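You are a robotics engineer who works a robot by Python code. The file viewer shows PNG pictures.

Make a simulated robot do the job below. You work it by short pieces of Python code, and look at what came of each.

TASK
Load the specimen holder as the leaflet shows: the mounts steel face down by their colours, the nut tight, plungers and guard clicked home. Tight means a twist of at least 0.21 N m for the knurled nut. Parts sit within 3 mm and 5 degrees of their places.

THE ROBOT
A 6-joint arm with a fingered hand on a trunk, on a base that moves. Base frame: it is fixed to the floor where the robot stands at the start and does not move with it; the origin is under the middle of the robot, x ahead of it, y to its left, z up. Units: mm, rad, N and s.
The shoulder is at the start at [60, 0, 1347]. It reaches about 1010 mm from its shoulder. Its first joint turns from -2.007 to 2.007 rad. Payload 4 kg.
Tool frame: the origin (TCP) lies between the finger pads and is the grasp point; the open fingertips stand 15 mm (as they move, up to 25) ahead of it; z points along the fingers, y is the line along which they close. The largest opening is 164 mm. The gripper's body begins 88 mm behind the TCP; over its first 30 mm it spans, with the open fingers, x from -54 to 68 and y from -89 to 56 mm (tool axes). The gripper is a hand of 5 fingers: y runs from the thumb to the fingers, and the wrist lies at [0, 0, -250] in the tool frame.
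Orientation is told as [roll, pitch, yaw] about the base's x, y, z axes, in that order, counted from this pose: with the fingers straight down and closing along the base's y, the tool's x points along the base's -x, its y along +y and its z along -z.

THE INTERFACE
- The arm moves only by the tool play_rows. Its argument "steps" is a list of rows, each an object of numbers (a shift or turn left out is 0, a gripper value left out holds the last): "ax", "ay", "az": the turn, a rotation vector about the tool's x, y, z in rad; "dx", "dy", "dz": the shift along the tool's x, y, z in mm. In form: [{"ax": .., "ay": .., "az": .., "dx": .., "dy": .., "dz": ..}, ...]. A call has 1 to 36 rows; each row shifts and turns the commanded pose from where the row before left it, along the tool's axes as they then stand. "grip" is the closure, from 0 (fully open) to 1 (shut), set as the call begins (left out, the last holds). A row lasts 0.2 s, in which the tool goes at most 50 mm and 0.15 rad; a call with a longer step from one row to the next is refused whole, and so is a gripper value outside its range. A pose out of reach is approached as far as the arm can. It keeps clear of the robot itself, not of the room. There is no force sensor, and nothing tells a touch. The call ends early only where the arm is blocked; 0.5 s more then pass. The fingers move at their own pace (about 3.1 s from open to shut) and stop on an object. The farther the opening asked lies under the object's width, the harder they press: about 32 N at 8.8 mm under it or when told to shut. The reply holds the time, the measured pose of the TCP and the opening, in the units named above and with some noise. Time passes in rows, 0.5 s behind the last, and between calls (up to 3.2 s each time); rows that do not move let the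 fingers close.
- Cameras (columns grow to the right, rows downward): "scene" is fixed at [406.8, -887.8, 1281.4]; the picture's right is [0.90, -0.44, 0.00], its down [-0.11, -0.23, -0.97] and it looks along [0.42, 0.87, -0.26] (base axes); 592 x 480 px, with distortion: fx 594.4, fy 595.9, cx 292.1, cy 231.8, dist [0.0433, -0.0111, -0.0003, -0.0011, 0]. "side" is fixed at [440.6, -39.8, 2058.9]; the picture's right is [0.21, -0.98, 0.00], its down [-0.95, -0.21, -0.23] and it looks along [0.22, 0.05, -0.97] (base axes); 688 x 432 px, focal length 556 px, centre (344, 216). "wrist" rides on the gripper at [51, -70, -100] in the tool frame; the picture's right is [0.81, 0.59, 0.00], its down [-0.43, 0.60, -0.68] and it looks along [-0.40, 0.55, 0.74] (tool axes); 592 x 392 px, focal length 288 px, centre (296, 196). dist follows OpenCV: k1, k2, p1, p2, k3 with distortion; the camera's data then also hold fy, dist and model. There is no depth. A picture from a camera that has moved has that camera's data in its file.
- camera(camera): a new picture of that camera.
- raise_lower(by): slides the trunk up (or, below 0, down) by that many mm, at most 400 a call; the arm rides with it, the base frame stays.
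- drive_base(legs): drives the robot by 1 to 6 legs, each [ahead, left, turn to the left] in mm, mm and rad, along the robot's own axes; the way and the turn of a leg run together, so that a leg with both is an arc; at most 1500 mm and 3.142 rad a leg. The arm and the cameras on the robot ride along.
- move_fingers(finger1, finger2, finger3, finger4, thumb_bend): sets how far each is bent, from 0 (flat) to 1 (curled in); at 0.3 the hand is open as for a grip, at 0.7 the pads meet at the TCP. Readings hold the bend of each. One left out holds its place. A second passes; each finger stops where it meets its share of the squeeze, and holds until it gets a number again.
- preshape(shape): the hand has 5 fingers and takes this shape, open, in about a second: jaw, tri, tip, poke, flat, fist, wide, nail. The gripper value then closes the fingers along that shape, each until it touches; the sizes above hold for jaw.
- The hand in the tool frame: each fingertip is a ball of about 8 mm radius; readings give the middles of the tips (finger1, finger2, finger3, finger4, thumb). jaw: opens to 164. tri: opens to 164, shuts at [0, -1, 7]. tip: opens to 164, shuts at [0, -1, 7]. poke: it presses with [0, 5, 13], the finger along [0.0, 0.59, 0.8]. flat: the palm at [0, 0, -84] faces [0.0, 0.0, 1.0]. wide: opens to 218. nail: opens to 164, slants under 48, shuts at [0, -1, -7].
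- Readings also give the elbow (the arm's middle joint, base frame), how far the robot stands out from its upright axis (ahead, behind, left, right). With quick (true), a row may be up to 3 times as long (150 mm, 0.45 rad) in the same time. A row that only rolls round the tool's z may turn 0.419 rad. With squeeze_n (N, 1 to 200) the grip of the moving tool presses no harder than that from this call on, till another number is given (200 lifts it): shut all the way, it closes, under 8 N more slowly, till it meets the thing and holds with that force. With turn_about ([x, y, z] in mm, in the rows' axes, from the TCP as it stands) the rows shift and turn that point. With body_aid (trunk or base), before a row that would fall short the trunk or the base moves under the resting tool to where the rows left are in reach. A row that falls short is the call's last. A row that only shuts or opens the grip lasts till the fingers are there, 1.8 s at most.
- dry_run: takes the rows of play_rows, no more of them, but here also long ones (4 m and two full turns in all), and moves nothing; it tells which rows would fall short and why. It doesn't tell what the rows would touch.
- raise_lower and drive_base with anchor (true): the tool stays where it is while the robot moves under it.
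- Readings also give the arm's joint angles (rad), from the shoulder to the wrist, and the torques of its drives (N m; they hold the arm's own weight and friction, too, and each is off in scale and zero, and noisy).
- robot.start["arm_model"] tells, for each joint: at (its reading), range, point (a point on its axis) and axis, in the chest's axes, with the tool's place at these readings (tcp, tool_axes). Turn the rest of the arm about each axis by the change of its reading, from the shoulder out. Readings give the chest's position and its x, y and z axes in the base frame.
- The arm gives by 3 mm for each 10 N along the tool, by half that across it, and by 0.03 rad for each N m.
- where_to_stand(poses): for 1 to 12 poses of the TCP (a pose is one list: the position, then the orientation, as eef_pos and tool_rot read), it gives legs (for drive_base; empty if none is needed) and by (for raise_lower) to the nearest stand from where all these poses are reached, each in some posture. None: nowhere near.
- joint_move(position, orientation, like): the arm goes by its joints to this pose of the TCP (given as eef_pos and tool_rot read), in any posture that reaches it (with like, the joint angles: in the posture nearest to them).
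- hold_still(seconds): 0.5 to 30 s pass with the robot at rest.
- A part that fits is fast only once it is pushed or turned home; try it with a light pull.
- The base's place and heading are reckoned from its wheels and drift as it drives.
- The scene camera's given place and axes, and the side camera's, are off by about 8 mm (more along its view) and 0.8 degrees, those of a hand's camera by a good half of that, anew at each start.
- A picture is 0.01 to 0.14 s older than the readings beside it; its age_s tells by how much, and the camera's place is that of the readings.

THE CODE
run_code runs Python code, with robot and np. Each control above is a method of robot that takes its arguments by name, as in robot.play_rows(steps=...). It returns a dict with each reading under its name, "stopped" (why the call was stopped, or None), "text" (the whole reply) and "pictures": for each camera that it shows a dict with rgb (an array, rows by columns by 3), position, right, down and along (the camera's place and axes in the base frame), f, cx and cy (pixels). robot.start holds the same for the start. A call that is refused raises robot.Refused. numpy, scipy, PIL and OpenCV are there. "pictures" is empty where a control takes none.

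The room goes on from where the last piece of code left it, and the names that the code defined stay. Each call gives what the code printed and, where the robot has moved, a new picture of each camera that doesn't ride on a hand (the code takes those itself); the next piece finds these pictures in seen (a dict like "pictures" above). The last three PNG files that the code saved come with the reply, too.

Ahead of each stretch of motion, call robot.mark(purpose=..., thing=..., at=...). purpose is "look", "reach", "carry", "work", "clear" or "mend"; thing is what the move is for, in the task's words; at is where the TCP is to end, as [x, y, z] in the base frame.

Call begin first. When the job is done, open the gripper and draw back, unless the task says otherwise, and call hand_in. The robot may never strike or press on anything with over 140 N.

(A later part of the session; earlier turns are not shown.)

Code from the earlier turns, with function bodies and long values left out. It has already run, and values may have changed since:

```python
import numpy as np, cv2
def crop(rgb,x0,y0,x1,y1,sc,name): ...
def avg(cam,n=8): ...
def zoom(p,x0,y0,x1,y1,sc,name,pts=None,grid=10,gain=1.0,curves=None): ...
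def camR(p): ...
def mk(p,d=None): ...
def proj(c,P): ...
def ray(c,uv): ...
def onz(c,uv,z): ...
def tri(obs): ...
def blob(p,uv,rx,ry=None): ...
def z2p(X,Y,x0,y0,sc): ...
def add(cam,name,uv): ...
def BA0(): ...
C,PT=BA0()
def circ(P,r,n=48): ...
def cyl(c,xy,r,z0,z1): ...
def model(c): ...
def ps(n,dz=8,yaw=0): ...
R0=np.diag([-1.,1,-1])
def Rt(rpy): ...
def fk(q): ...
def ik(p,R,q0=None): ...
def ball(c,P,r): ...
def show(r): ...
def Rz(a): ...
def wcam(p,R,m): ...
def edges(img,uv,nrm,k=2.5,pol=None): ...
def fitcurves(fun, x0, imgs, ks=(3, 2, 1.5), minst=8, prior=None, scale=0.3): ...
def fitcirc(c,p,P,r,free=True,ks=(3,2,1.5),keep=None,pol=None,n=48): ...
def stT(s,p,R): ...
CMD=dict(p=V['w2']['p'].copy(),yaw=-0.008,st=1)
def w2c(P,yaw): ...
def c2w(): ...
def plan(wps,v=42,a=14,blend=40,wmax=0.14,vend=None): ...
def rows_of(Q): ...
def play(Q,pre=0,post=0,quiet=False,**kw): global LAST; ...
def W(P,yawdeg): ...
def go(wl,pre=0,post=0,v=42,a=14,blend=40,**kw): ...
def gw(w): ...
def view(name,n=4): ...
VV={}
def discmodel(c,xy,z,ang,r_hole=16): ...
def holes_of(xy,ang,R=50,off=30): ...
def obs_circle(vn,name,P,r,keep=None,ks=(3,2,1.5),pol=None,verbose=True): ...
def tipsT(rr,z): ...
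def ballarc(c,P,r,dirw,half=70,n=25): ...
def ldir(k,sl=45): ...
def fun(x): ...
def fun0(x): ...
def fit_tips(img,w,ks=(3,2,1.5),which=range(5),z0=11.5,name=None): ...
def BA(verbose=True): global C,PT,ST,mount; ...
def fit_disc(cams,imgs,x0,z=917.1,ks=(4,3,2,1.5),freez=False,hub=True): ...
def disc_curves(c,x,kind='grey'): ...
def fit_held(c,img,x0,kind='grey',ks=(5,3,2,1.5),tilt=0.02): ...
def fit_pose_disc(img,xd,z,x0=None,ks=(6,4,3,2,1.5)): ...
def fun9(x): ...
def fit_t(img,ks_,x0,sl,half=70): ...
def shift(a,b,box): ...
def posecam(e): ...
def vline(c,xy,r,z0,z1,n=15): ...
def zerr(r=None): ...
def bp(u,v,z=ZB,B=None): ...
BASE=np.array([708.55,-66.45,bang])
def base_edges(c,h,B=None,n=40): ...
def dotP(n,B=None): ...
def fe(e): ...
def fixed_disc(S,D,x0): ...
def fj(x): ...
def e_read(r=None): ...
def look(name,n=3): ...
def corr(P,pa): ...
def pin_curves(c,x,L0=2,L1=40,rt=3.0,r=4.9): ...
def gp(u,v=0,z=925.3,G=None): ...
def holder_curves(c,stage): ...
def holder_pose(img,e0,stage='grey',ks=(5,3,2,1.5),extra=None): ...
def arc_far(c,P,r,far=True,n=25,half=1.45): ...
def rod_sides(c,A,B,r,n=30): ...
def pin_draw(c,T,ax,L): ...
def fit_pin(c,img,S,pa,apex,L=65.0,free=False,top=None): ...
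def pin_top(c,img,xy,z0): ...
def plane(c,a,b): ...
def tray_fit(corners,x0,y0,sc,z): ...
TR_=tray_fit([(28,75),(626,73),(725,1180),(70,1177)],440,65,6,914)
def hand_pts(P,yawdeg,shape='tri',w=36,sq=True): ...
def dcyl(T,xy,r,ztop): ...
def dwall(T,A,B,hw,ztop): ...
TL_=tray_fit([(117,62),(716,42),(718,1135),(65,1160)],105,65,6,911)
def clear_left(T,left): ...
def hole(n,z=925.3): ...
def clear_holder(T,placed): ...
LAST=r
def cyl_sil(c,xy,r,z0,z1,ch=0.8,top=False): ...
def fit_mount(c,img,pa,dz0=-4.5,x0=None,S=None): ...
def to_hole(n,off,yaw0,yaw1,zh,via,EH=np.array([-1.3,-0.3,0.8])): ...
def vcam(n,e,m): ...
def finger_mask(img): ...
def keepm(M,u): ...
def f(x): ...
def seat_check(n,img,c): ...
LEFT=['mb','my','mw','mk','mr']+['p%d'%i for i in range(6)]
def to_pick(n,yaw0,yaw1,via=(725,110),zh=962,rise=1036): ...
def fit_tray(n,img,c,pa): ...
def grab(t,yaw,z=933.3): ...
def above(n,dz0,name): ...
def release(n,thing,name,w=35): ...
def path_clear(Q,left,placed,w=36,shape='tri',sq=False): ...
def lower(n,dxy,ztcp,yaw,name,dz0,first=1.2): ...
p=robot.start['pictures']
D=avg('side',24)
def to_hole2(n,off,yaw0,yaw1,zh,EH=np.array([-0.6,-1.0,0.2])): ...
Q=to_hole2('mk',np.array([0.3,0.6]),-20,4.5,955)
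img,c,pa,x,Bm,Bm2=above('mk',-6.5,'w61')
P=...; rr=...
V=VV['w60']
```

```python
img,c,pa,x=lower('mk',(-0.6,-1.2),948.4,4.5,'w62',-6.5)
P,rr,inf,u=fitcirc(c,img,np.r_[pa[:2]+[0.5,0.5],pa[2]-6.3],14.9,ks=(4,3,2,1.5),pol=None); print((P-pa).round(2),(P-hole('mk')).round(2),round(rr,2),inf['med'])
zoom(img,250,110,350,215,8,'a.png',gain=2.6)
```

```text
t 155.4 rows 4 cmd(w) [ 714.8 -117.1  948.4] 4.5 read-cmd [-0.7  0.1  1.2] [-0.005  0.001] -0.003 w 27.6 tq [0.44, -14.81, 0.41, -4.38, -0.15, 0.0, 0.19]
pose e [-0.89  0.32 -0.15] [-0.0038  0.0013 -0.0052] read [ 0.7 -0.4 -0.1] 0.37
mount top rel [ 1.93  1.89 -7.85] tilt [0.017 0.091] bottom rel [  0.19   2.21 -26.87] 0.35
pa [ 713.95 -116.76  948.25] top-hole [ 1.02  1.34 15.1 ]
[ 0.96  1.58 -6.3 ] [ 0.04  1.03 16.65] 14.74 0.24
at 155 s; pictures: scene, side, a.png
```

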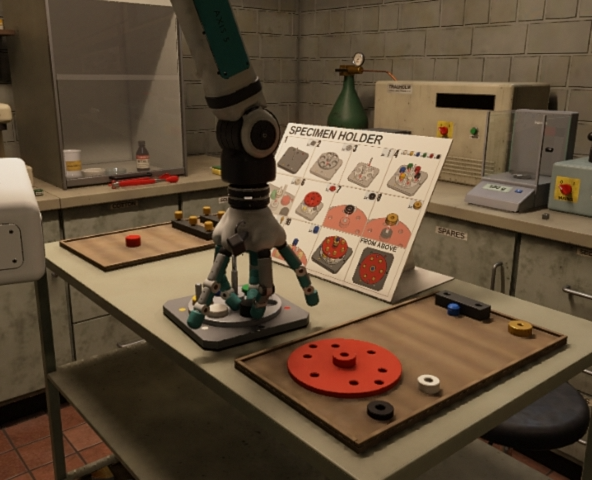

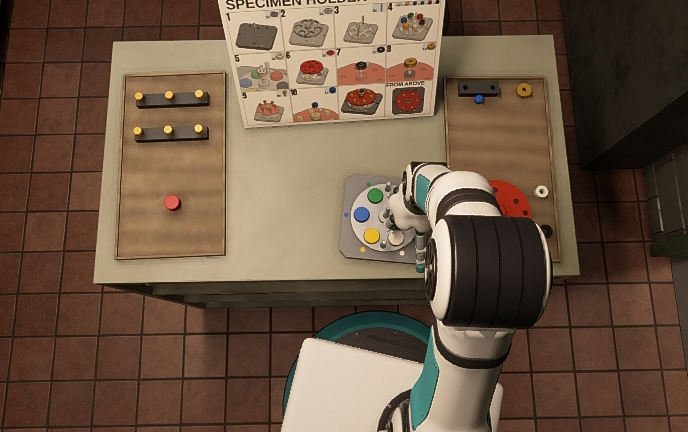

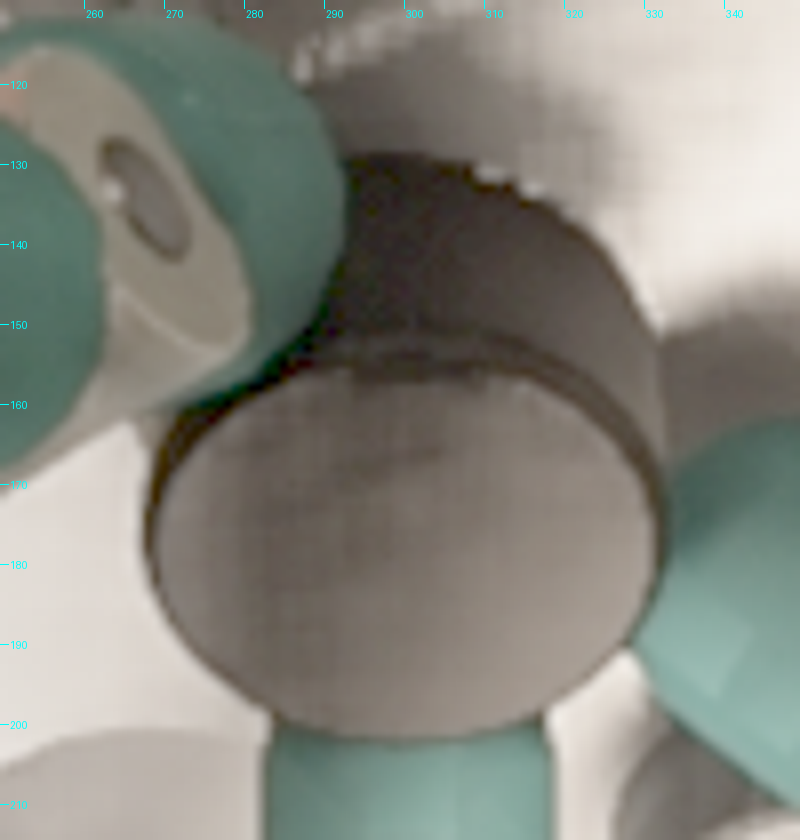

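```python
x,pa=release('mk','black mount','w63')
LEFT.remove('mk')
for yw in (20,30,40,50,60,67): print(yw,clear_left(hand_pts([*PT['mr'][:2],933],yw,'tri',38),[k for k in LEFT if k!='mr']))
for yw in (63,65,66,67.2,69):
    print(yw,clear_holder(hand_pts(np.r_[hole('mr')[:2],948],yw,'tri',33,False),['mg','mb','my','mw','mk']),clear_holder(hand_pts(np.r_[hole('mr')[:2],948],yw,'tri',27,True),['mg','mb','my','mw','mk']))
```

```text
t 156.9 rows 1 cmd(w) [ 714.8 -117.1  948.4] 4.5 read-cmd [-0.6  0.2  1.4] [-0.005  0.001] -0.003 w 33.1 tq [0.41, -15.1, 0.49, -4.14, -0.12, -0.1, 0.19]
pose e [-0.32  0.49  0.4 ] [-0.0107  0.0028 -0.0036] read [ 0.8 -0.3  0.1] 0.49
mk seated top z,r [936.06  14.68] 0.35
20 (np.float64(12.403111249255407), 'wall2')
30 (np.float64(17.90845884128627), 'wall2')
40 (np.float64(19.52258273383494), 'p4')
50 (np.float64(17.864420461027645), 'wall1')
60 (np.float64(11.740382194041416), 'wall1')
67 (np.float64(9.81544298527389), 'wall1')
63 {'mg': np.float64(-0.0), 'mk': np.float64(3.1), 'hub': np.float64(3.0), 'disc': np.float64(0.9)} {'mg': np.float64(1.7), 'mk': np.float64(4.5), 'hub': np.float64(3.9), 'disc': np.float64(0.9)}
65 {'mg': np.float64(0.6), 'mk': np.float64(2.3), 'hub': np.float64(4.1), 'disc': np.float64(0.9)} {'mg': np.float64(2.2), 'mk': np.float64(3.7), 'hub': np.float64(4.9), 'disc': np.float64(0.9)}
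66 {'mg': np.float64(1.0), 'mk': np.float64(1.9), 'hub': np.float64(4.7), 'disc': np.float64(0.9)} {'mg': np.float64(2.6), 'mk': np.float64(3.4), 'hub': np.float64(5.4), 'disc': np.float64(0.9)}
67.2 {'mg': np.float64(1.4), 'mk': np.float64(1.4), 'hub': np.float64(5.2), 'disc': np.float64(0.9)} {'mg': np.float64(3.0), 'mk': np.float64(3.0), 'hub': np.float64(5.9), 'disc': np.float64(0.9)}
69 {'mg': np.float64(2.1), 'mk': np.float64(0.8), 'hub': np.float64(4.2), 'disc': np.float64(0.9)} {'mg': np.float64(3.6), 'mk': np.float64(2.4), 'hub': np.float64(4.9), 'disc': np.float64(0.9)}
at 157 s; pictures: scene, side, r.png
```

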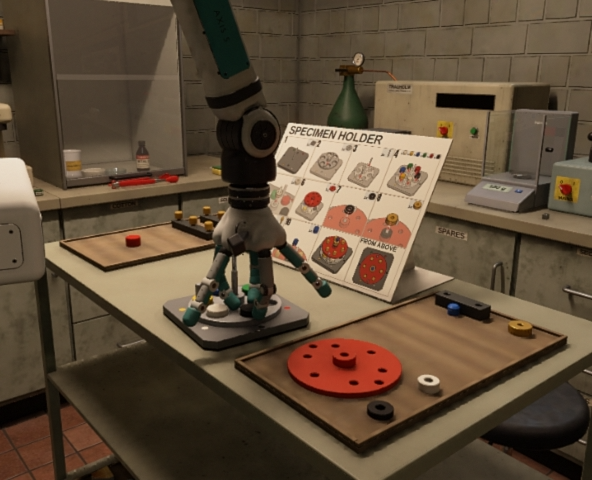

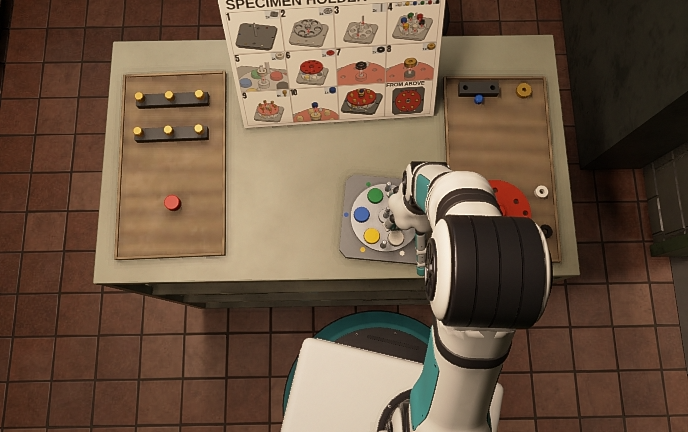

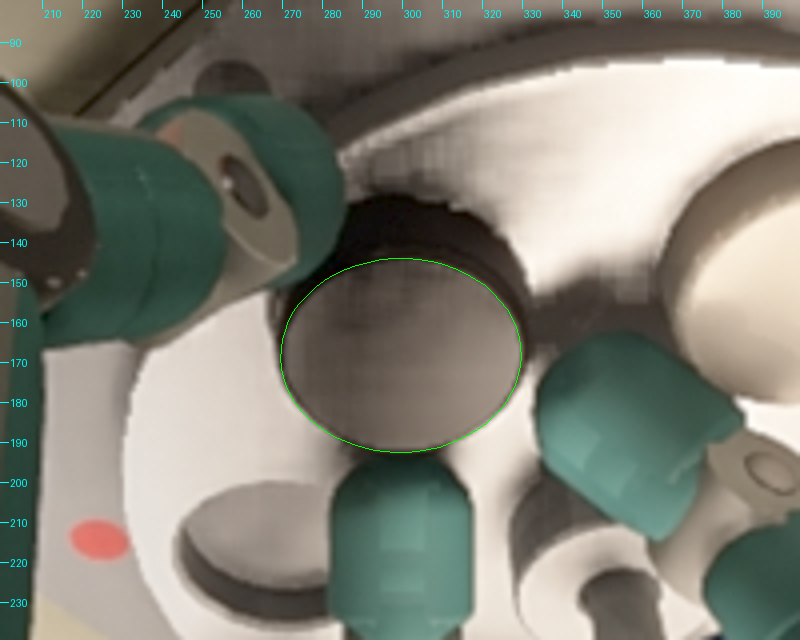

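```python
Q=to_pick('mr',4.5,45,via=(680,90))
for o in path_clear(Q,LEFT,['mg','mb','my','mw','mk']):
    if o[1]<15 or o[3]: print(o)
robot.mark(purpose='reach',thing='red mount',at=[float(v) for v in w2c(np.r_[PT['mr'][:2],933],0)[0]])
r=play(Q)
img,c,pa=look('w64',3)
P=fit_tray('mr',img,c,pa)
zoom(img,0,0,592,392,1.6,'a.png',grid=50,curves=[proj(c,circ(P,15.9,48))],gain=1.2)
S=avg('scene',16)
us=proj(C['scene'],np.array([[*BASE[:2],930]]))[0].astype(int)
zoom(S,us[0]-55,us[1]-55,us[0]+55,us[1]+35,9,'b.png',curves=[proj(C['scene'],circ(hole(n,934.4),15.9,32)) for n in ['mg','mb','my','mw','mk']],gain=1.3)
```

```text
(array([ 715., -117.,  954.]), 335.3, 'wall1', {'mw': np.float64(5.1), 'mk': np.float64(5.0), 'hub': np.float64(6.2), 'disc': np.float64(7.4)})
t 161.1 rows 19 cmd(w) [642.4 379.5 962. ] 45.0 read-cmd [-1.4  0.7  0.6] [0.    0.006] -0.006 w 33.1 tq [0.13, -26.21, 0.43, -7.37, -0.12, -0.17, 0.21]
mr seen at [639.99 378.97 926.1 ] r 14.98 PT [640.8 378.3 926.3] rel TCP [ -2.36  -0.73 -35.17] pa [642.4 379.7 961.3] 0.15
at 161 s; pictures: scene, side, a.png, b.png
```

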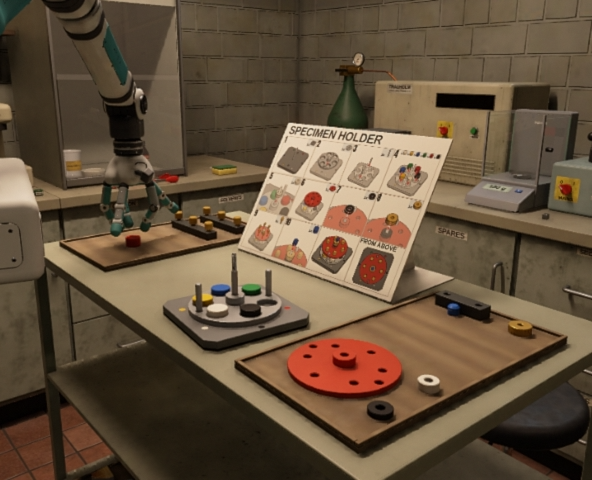

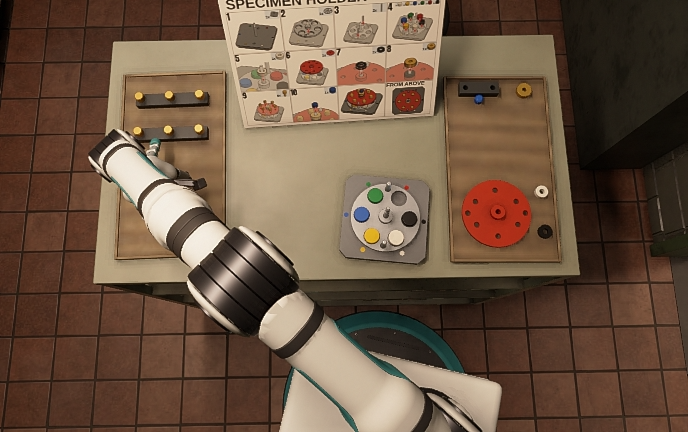

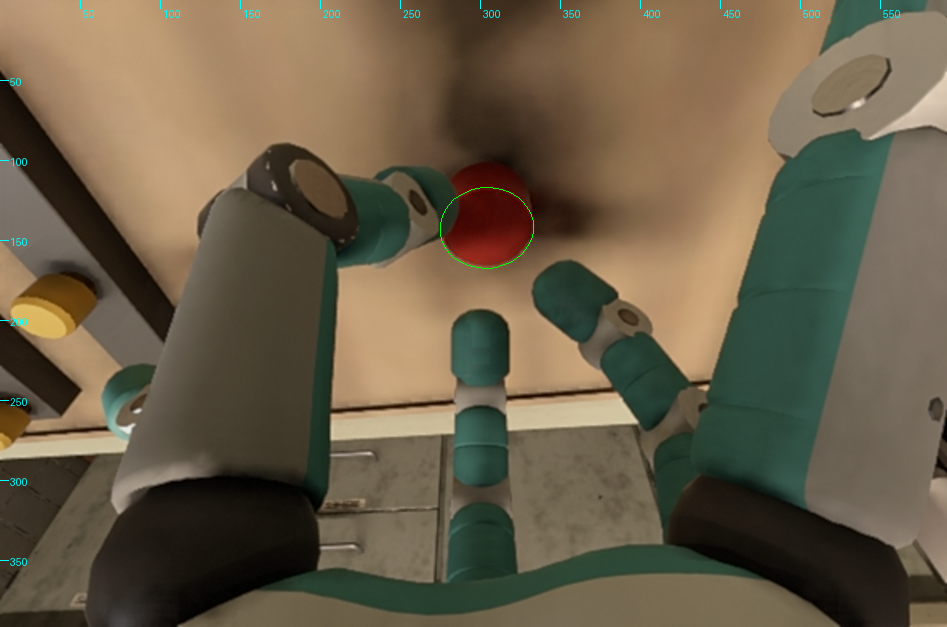

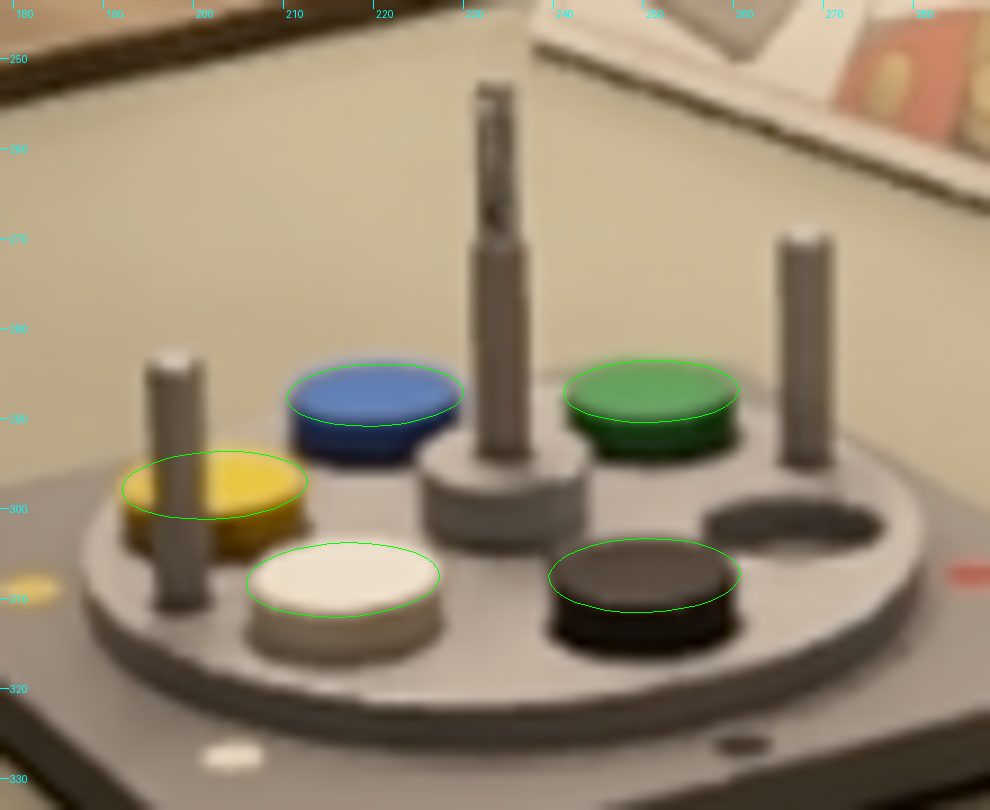

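```python
i0,c0,p0=grab([640.7,379.0],45,z=933.6)
img,c,pa=look('w65',3)
x,Bm,cv=fit_mount(c,img,pa,dz0=926.1-pa[2]); print(pa)
print(LAST['fingertips'])
zoom(img,200,80,400,240,5,'a.png',gain=1.8,curves=[q[1] for q in cv])
```

```text
t 162.4 rows 5 cmd(w) [640.7 379.  933.6] 45.0 read-cmd [-1.8 -1.5  0.3] [-0.001  0.006] -0.003 w 38.2 tq [0.62, -25.68, 0.54, -7.13, -0.11, -0.18, 0.14]
t 163.9 rows 2 cmd(w) [640.7 379.  933.6] 45.0 read-cmd [-1.8 -1.6  0.4] [-0.001  0.006] -0.003 w 28.3 tq [0.29, -25.96, 0.52, -7.45, -0.13, -0.11, 0.19]
mount top rel [-0.32 -0.34 -6.92] tilt [0.126 0.033] bottom rel [ -0.96   2.06 -25.86] 0.15
[640.25720061 376.88847157 932.66685099]
[[100.2, -33.5, 0.0], [13.3, 18.6, 7.1], [-13.1, 17.6, 6.0], [-101.2, -33.0, -1.4], [0.0, -21.0, 6.0]]
at 164 s; pictures: scene, side, a.png
```

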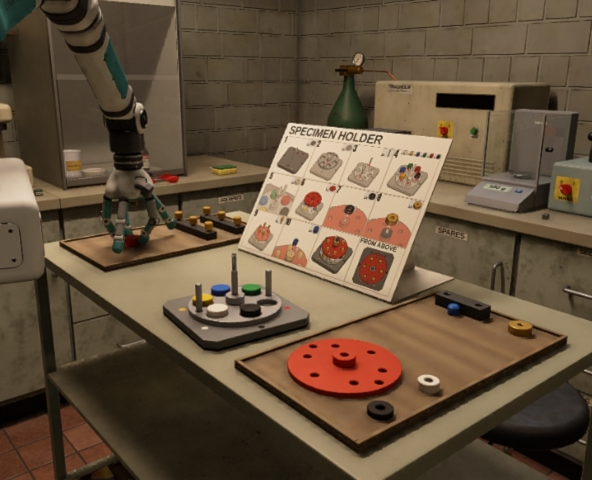

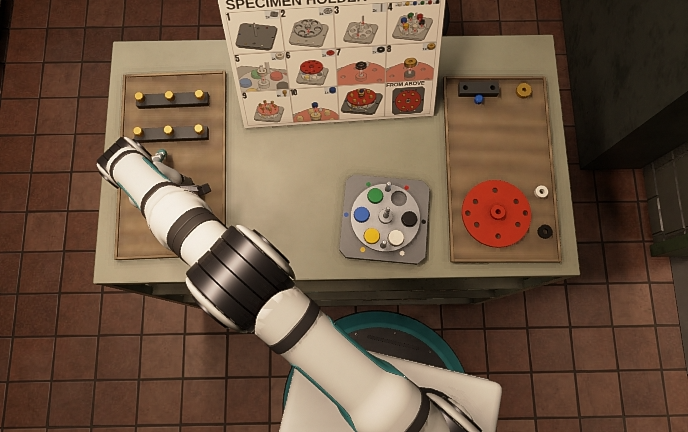

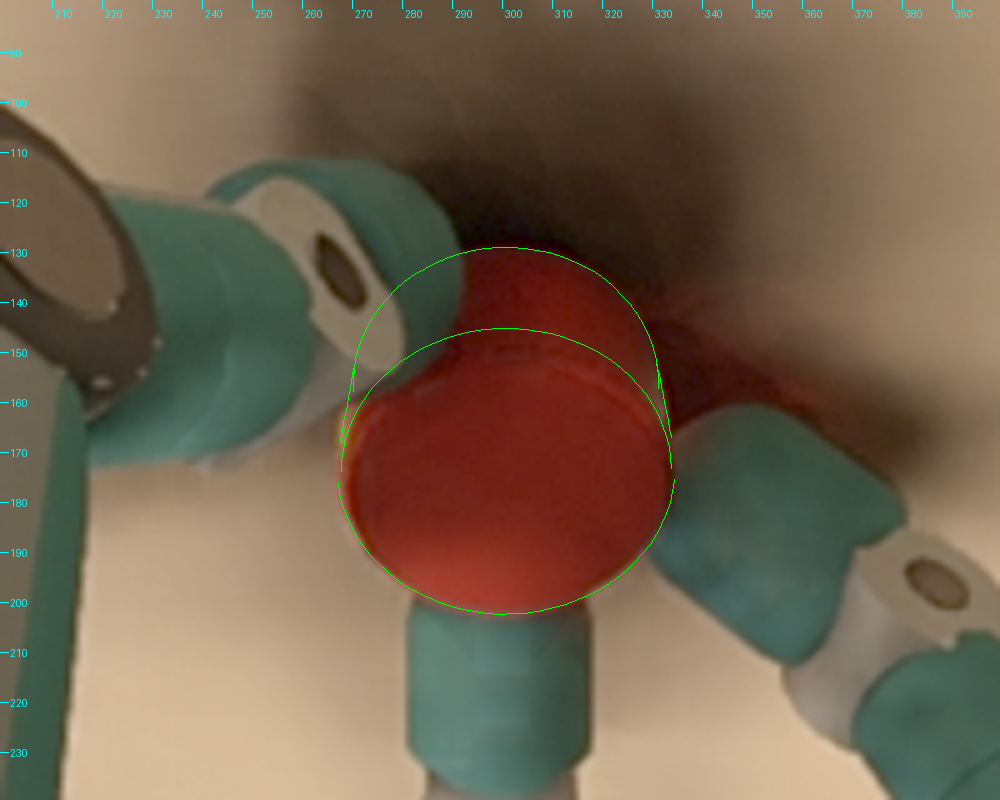

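```python
robot.mark(purpose='carry',thing='red mount',at=[float(v) for v in w2c(np.r_[hole('mr')[:2],949],0)[0]])
Q=to_hole2('mr',np.array([-0.6,0.9]),45,67.2,956,EH=np.array([-0.8,-0.6,-0.5]))
for o in path_clear(Q,['p%d'%i for i in range(6)],['mg','mb','my','mw','mk'],27,'tri',True):
    if o[1]<15 or o[3]: print(o)
r=play(Q)
img,c,pa,x,Bm,Bm2=above('mr',-6.5,'w66')
P,rr,inf,u=fitcirc(c,img,np.r_[pa[:2]+[-0.5,0.5],pa[2]-6.6],15.9,ks=(4,3,2,1.5),pol=None); print((P-pa).round(2),(P-hole('mr')).round(2),round(rr,2),inf['med'])
```

```text
(array([756., -86., 956.]), 297.1, 'wall1', {'mg': np.float64(7.8)})
t 168.2 rows 19 cmd(w) [756.4 -86.  956.5] 67.2 read-cmd [-1.8 -1.7 -0.1] [0.002 0.007] 0.002 w 28.4 tq [0.5, -16.55, 0.47, -5.35, -0.13, -0.15, 0.2]
pose e [-0.42 -0.5  -0.93] [-0.0052  0.0097  0.0001] read [-0.4 -2.2 -1.4] 0.37
mount top rel [ 0.05  0.23 -5.84] tilt [0.021 0.052] bottom rel [ -0.94   0.63 -24.91] 0.21
pa [755.97 -86.48 955.57] bottom-hole [0.33 0.13 5.36]
mount top rel [-0.23  0.3  -5.42] tilt [-0.004  0.012] bottom rel [ -0.46   0.23 -24.52] 0.29
with scene: bottom-hole [ 0.81 -0.28  5.75]
[-0.65  0.85 -6.6 ] [ 0.62  0.34 23.67] 15.75 0.22
at 168 s; pictures: scene, side, a.png, b.png
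```

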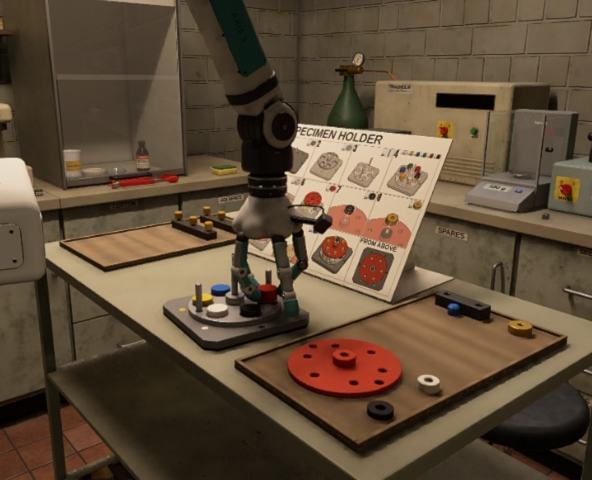

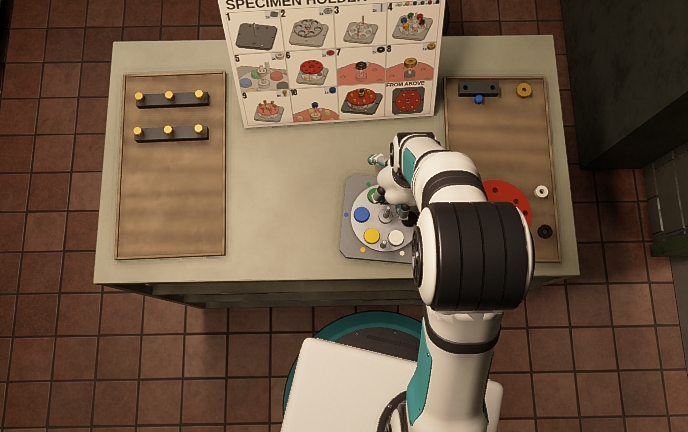

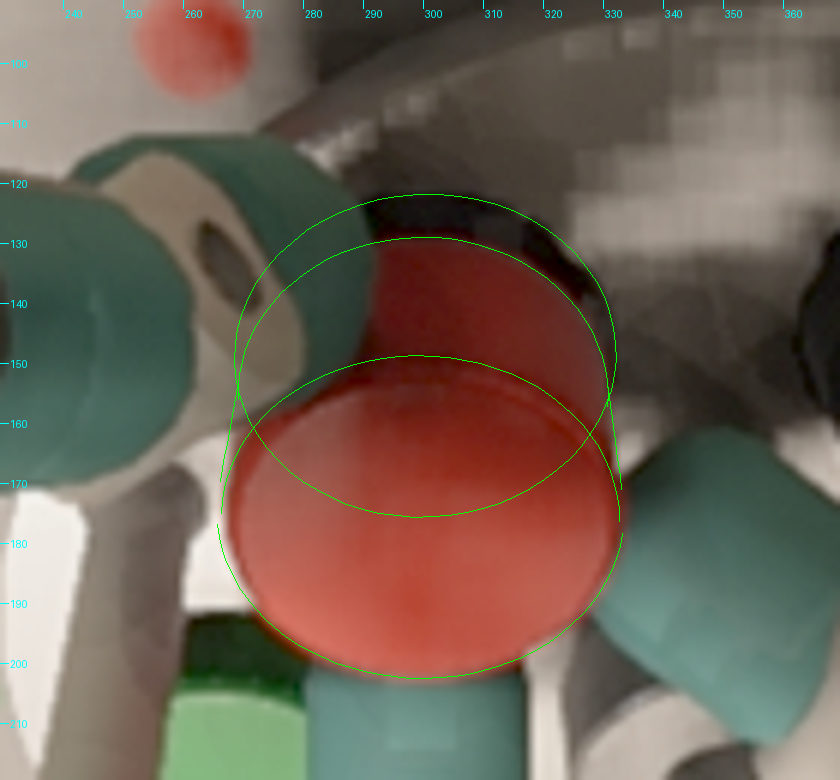

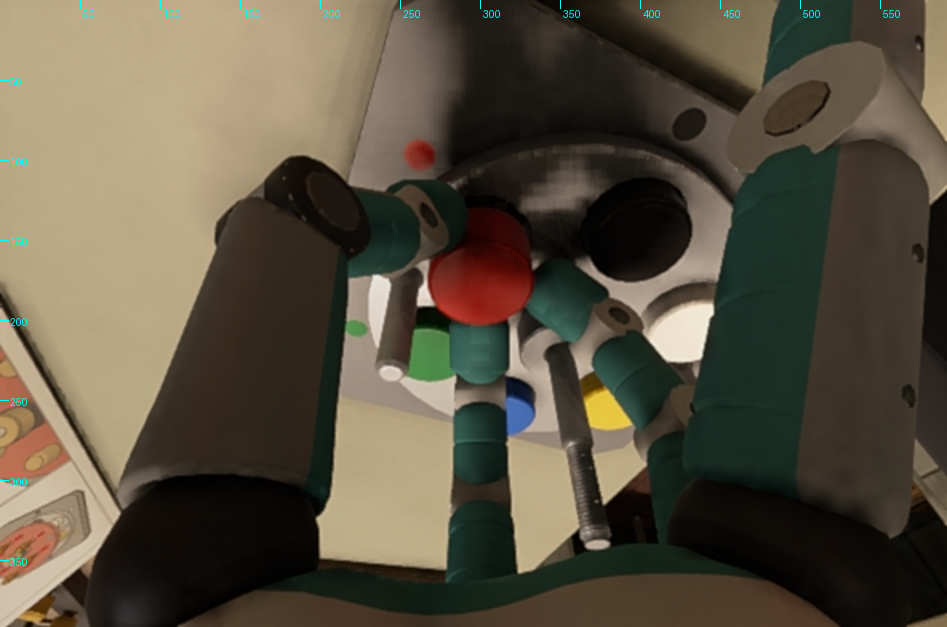

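```python
img,c,pa,x=lower('mr',(-0.3,0.0),948.8,67.2,'w67',-6.2)
d=x[:3]-hole('mr')
if d[2]<18 and np.hypot(d[0],d[1])<2:
    x,pa=release('mr','red mount','w68',w=34)
    LEFT.remove('mr')
```

```text
t 169.2 rows 4 cmd(w) [756.1 -86.  948.8] 67.2 read-cmd [-0.4 -2.   0. ] [0.002 0.007] 0.002 w 28.3 tq [0.74, -17.77, 0.56, -4.73, -0.13, -0.26, 0.17]
pose e [-0.5  -1.33  0.78] [-0.0029 -0.016  -0.0142] read [ 1.  -2.5 -1.3] 0.58
mount top rel [-0.03  0.66 -6.99] tilt [0.042 0.069] bottom rel [ -1.34   1.46 -26.03] 0.22
pa [755.59 -87.31 949.58] top-hole [ 0.87 -0.67 17.28]
t 170.5 rows 1 cmd(w) [756.1 -86.  948.8] 67.2 read-cmd [-0.3 -2.1  0.1] [0.001 0.007] 0.002 w 33.6 tq [0.15, -17.39, 0.66, -4.69, -0.12, -0.17, 0.2]
pose e [-0.58 -1.33  0.58] [-0.0093 -0.0177 -0.0085] read [ 1.1 -2.6 -1.2] 0.59
mr seated top z,r [934.19  15.64] 0.2
at 171 s; pictures: scene, side, a.png, r.png
```

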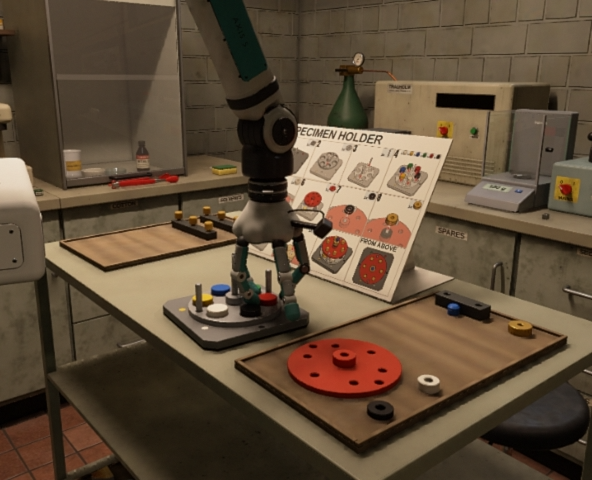

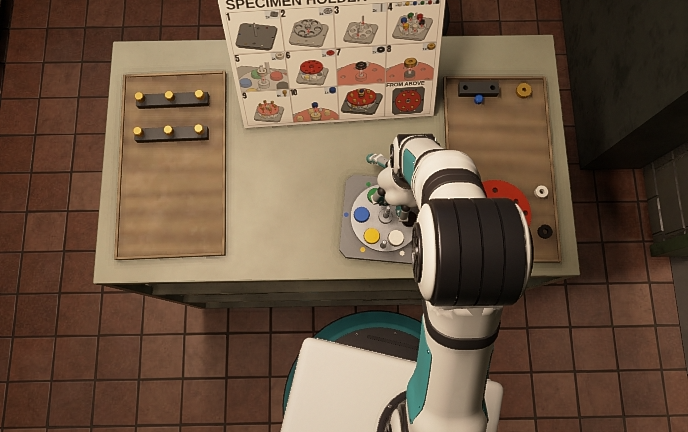

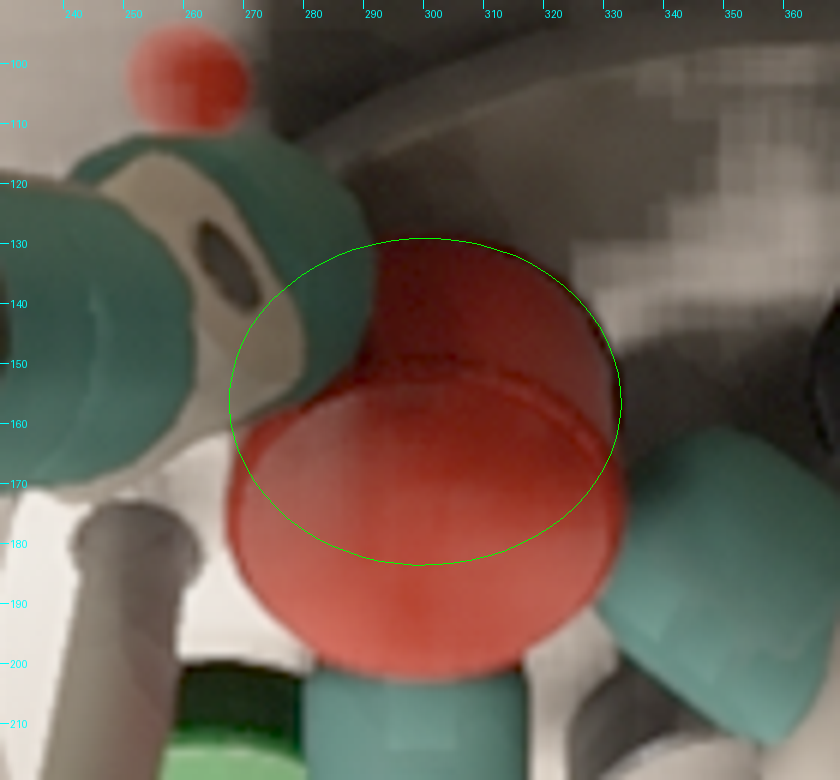

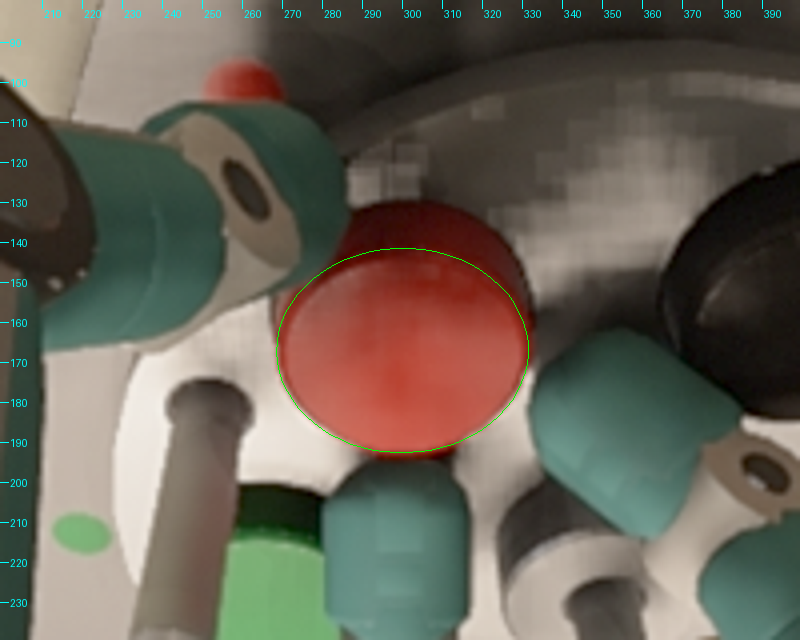

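```python
print(TL_); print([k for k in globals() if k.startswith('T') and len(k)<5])
try: print(TR_)
except Exception as ex: print(ex)
D=avg('side',12); S=avg('scene',16)
zoom(D,430,60,580,275,4.5,'a.png',grid=20)
zoom(S,330,340,470,440,7,'b.png',grid=20,gain=1.3)
```

```text
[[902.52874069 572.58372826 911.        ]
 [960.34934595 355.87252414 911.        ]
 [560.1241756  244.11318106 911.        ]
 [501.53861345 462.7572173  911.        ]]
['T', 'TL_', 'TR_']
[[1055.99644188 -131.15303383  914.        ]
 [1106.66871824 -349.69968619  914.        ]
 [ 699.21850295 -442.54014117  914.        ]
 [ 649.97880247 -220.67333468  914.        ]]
at 171 s; pictures: a.png, b.png
```

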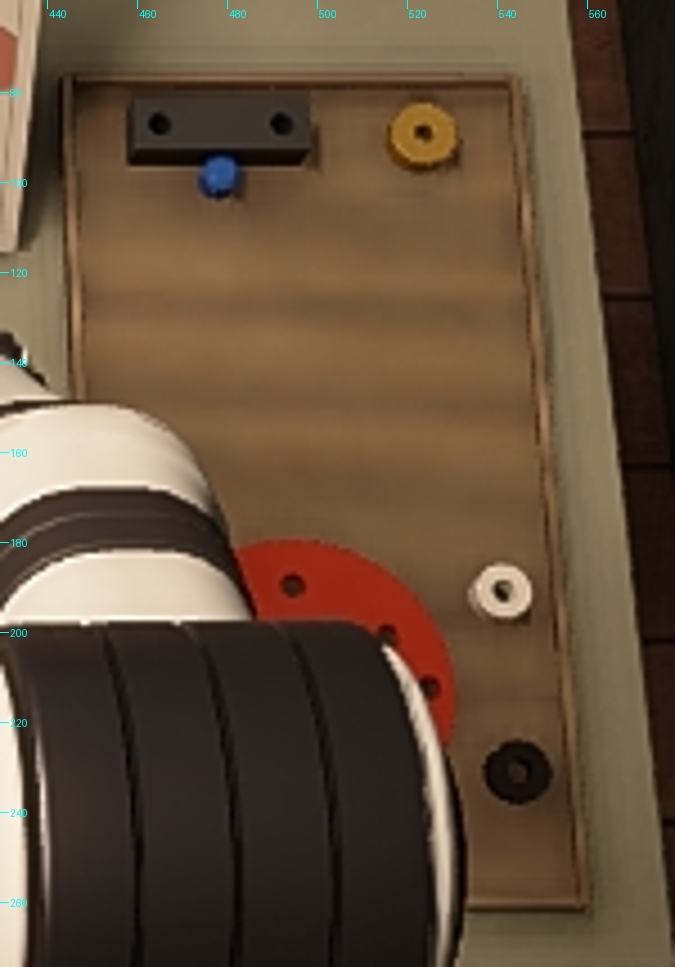

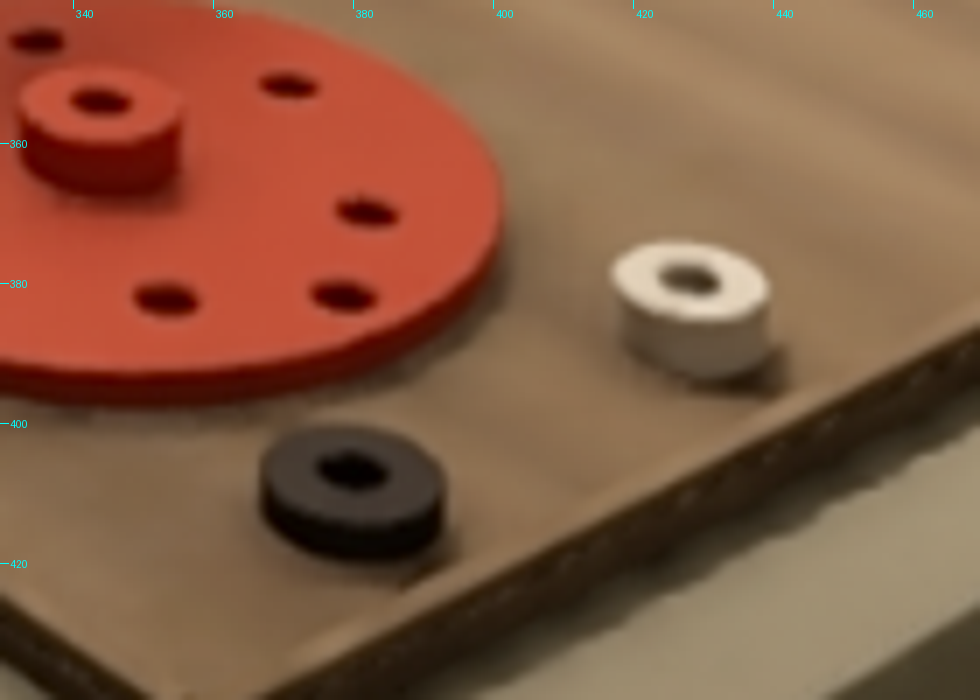

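```python
OBJ={'red':(PT['r_hub'],73,915.3),'redhub':(PT['r_hub'],15,927.3),'washer':(PT['washer'],15,915.3),'spacer':(PT['spacer'],13.5,919.2),'nut':(PT['nut'],16.5,920.3),'guard':(np.array([1020.3,-214.5,0]),9.5,925)}
D=avg('side',12)
# tray wall centre lines at z=911.5
TRW=np.array([onz(C['side'],proj(C['side'],q[None])[0],911.5) for q in TR_]); print(TRW.round(1))
def clear_right(T,left):
    d={n:dcyl(T,*OBJ[n]) for n in left}
    for i in range(4): d['wall%d'%i]=dwall(T,TRW[i],TRW[(i+1)%4],3,912)
    d['rack']=dwall(T,PT['pinL'],PT['pinR'],15,926)
    return {k:round(float(v),1) for k,v in d.items() if v<8}
for yw in range(-60,-29,4): print(yw,clear_right(hand_pts([*PT['spacer'][:2],928.6],yw,'tri',32),['red','redhub','washer']))
ALLM=['mg','mb','my','mw','mk','mr']
for yw in range(-80,-15,6): print(yw,clear_holder(hand_pts([*BASE[:2],961],yw,'tri',32),ALLM))
img=VV['w68']['img']
P,rr,inf,u=fitcirc(C['side'],D,np.r_[PT['spacer'][:2],919.1],13.5); print(P,rr,inf['med'])
P,rr,inf,u=fitcirc(C['scene'],S,np.r_[PT['spacer'][:2],919.1],13.5); print(P,rr,inf['med'])
P,rr,inf,u=fitcirc(C['scene'],S,np.r_[PT['spacer'][:2],919.1],5.3); print(P,rr,inf['med'])
P,rr,inf,u=fitcirc(C['scene'],S,np.r_[PT['washer'][:2],915.3],5.3); print(P,rr,inf['med'])
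P,rr,inf,u=fitcirc(C['scene'],S,np.r_[PT['washer'][:2],915.3],15); print(P,rr,inf['med'])
P,rr,inf,u=fitcirc(C['scene'],S,np.r_[PT['r_hub'][:2],927.3],5.3); print(P,rr,inf['med'])
```

```text
[[1057.3 -131.4  911.5]
 [1108.1 -350.4  911.5]
 [ 699.8 -443.4  911.5]
 [ 650.4 -221.1  911.5]]
-60 {'red': -6.0, 'redhub': -6.3}
-56 {'red': -6.0, 'redhub': 1.1}
-52 {'red': -6.0, 'wall1': 6.9}
-48 {'red': -6.0, 'wall1': 5.4}
-44 {'red': -6.0, 'wall1': 3.9}
-40 {'red': -6.0, 'wall1': 2.5}
-36 {'red': -6.0, 'wall1': 1.2}
-32 {'red': -6.0, 'wall1': 0.1}
-80 {'mg': np.float64(7.5), 'mr': np.float64(7.3), 'hub': np.float64(4.7), 'pinN': np.float64(1.1)}
-74 {'mr': np.float64(7.3), 'hub': np.float64(4.7), 'pinN': np.float64(2.8)}
-68 {'mr': np.float64(7.6), 'hub': np.float64(4.7), 'pinN': np.float64(5.7)}
-62 {'mw': np.float64(7.6), 'hub': np.float64(4.7), 'pinF': np.float64(6.0)}
-56 {'mw': np.float64(7.3), 'hub': np.float64(4.7), 'pinF': np.float64(3.0)}
-50 {'mw': np.float64(7.3), 'hub': np.float64(4.7), 'pinF': np.float64(1.2)}
-44 {'mw': np.float64(7.6), 'hub': np.float64(4.7), 'pinF': np.float64(1.2)}
-38 {'mb': np.float64(7.5), 'hub': np.float64(4.7), 'pinF': np.float64(2.9)}
-32 {'mb': np.float64(7.2), 'hub': np.float64(4.7), 'pinF': np.float64(5.9)}
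-26 {'mg': np.float64(7.5), 'mb': np.float64(7.2), 'hub': np.float64(4.7)}
-20 {'mg': np.float64(7.2), 'mb': np.float64(7.5), 'hub': np.float64(4.7)}
[ 839.21022478 -381.01880018  919.1       ] 13.060738045373034 0.08
[ 839.47356363 -380.30445579  919.1       ] 12.822099755127908 0.09
[ 839.43712783 -380.24226884  919.1       ] 5.185860099899387 0.06
[ 756.13361207 -401.07835782  915.3       ] 5.630923745659499 0.07
[ 756.01303113 -401.27478992  915.3       ] 14.503665701222221 0.13
[ 772.38829729 -294.51279415  927.3       ] 5.472536288043377 0.06
at 171 s; pictures: none, as the robot has not moved
```

```python
PT['spacer']=np.array([839.3,-380.4,919.1]); PT['washer']=np.array([756.0,-401.0,915.3])
def path_R(Q,left,placed,w=36,shape='tri',sq=False,thr=8):
    for q in Q:
        p,R=stT(ST[CMD['st']],q[:3],Rz(q[3])@R0); yw=np.degrees(q[3]+ST[CMD['st']][3]); T=hand_pts(p,yw,shape,w,sq)
        a=clear_right(T,left); b=clear_holder(T,placed)
        if a or b: print(p.round(0),round(yw),a,{k:float(v) for k,v in b.items()})
def planW(wl,**kw):
    Q=plan([W(w[:3],w[3]) for w in wl],**kw)
    for i in range(0,min(len(Q),36),36):
        d=robot.dry_run(steps=rows_of(Q[:36]))['text']; assert d.startswith('every'),d
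    return Q
pc,yc=c2w(); t=PT['spacer'][:2]-np.array([0,-0.3])
Q=planW([[pc[0],pc[1],1046,67.2],[790,-215,1040,20],[t[0],t[1],985,-46],[t[0],t[1],950,-46]],v=46,a=9,blend=[12,50,25],wmax=0.148)
path_R(Q,['red','redhub','washer','spacer'],ALLM,34)
robot.mark(purpose='reach',thing='white spacer',at=[float(v) for v in w2c(np.r_[PT['spacer'][:2],929],0)[0]])
r=play(Q)
img,c,pa=look('w69',3)
P,rr,inf,u=fitcirc(c,img,PT['spacer'],13.0,ks=(6,4,3,2)); print(P,rr,inf['med'],(P-pa).round(2))
P2,rr,inf,u=fitcirc(c,img,P,5.3,ks=(3,2)); print(P2,rr,inf['med'],(P2-pa).round(2))
zoom(img,0,0,592,392,1.6,'a.png',grid=50,curves=[proj(c,circ(P,13,48))])
zoom(img,240,90,360,200,7,'b.png')
```

```text
[756. -86. 955.] 67 {} {'mg': 4.9, 'mk': 5.7, 'mr': 4.0, 'hub': 8.0, 'disc': 7.9}
t 175.7 rows 21 cmd(w) [ 839.3 -380.1  950. ] -46.0 read-cmd [-1.  -0.9  0.1] [-0.001  0.005] 0.007 w 33.6 tq [-0.09, -21.86, 0.57, -5.9, -0.11, -0.14, 0.23]
[ 839.4999286  -381.08530277  919.1       ] 12.89829703750057 0.13 [ -0.24   0.44 -29.74]
[ 839.53502713 -381.06210134  919.1       ] 5.307047625992182 0.17 [ -0.2    0.46 -29.74]
at 176 s; pictures: scene, side, a.png, b.png
```

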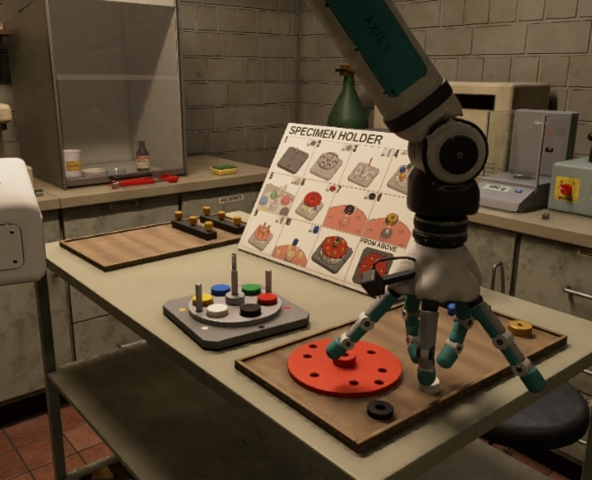

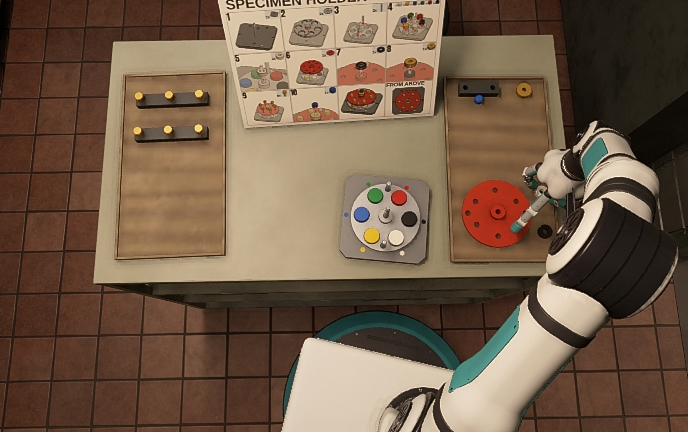

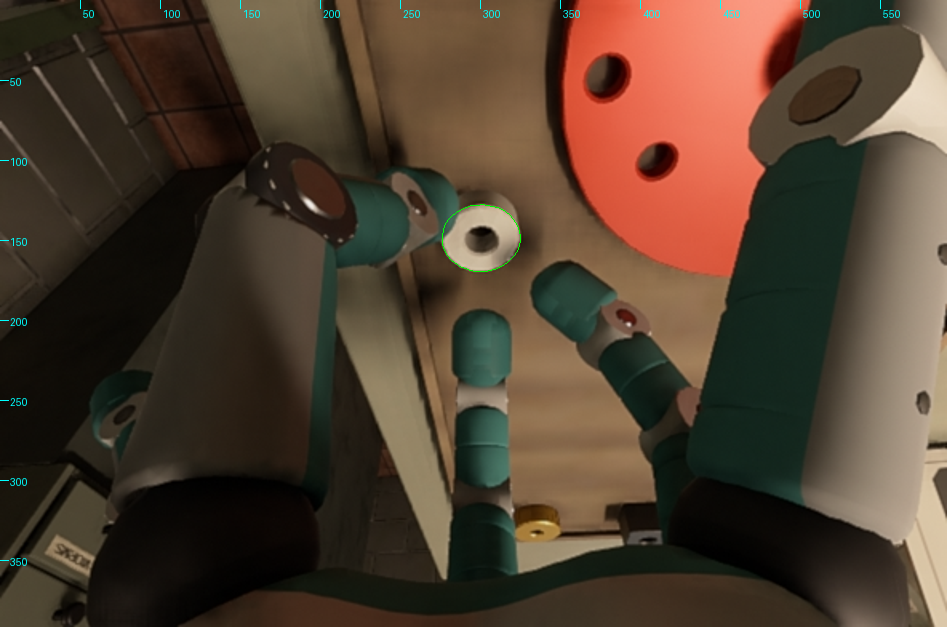

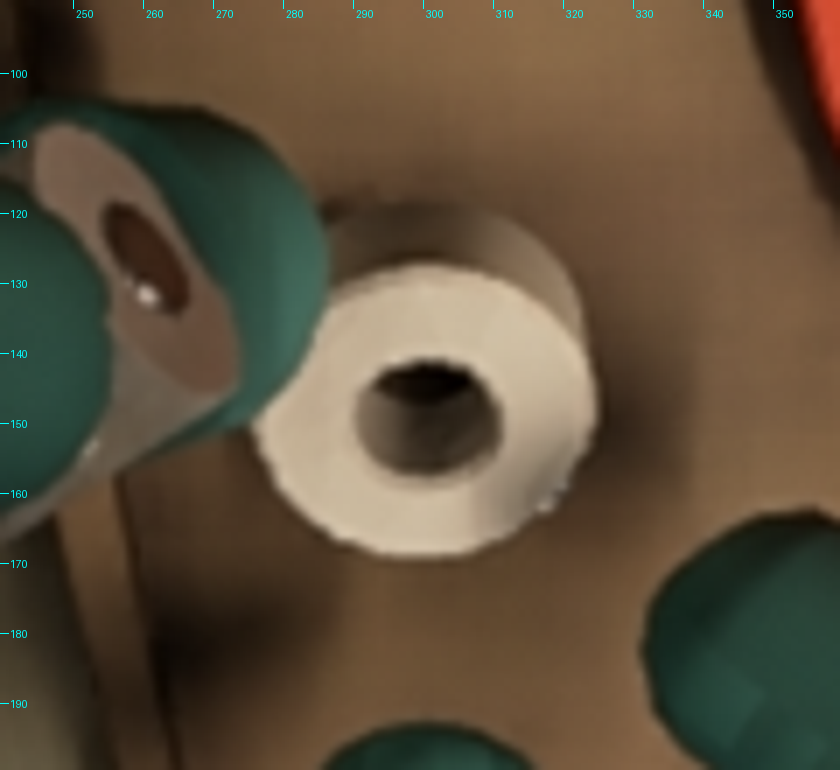

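```python
r=go([[839.3,-380.1,934,-46],[839.3,-380.1,928.8,-46]],v=9,a=4,blend=3)
cur=np.r_[CMD['p'],CMD['yaw']]
r=play([cur],post=1,grip=1.0,squeeze_n=5)
print(LAST['fingertips'])
img,c,pa=look('w70',3)
P,rr,inf,u=fitcirc(c,img,np.r_[pa[:2],919.1],13.0,ks=(5,3,2)); print(P,rr,inf['med'],(P-pa).round(2))
P2,rr,inf,u=fitcirc(c,img,P,5.3,ks=(3,2)); print(P2,rr,inf['med'],(P2-pa).round(2))
zoom(img,240,110,360,220,7,'b.png')
S=avg('scene',8); zoom(S,380,330,480,420,8,'a.png',gain=1.4)
```

```text
t 176.9 rows 5 cmd(w) [ 839.3 -380.1  928.8] -46.0 read-cmd [-2.9  0.3  0.9] [-0.001  0.005] 0.007 w 33.6 tq [0.49, -21.73, 0.53, -6.09, -0.1, -0.15, 0.16]
t 178.2 rows 2 cmd(w) [ 839.3 -380.1  928.8] -46.0 read-cmd [-2.8  0.2  0.9] [-0.001  0.005] 0.007 w 21.4 tq [0.29, -21.91, 0.43, -5.73, -0.17, -0.13, 0.23]
[[102.5, -32.6, -1.6], [11.2, 14.7, 7.4], [-12.2, 15.6, 6.9], [-105.0, -35.0, -5.1], [-0.7, -19.0, 5.9]]
[ 838.01443845 -381.16897098  919.1       ] 12.948001868795046 0.19 [ 0.07 -0.74 -9.34]
[ 838.01429294 -381.18402695  919.1       ] 5.268660063012688 0.16 [ 0.07 -0.75 -9.34]
at 178 s; pictures: scene, side, b.png, a.png
```

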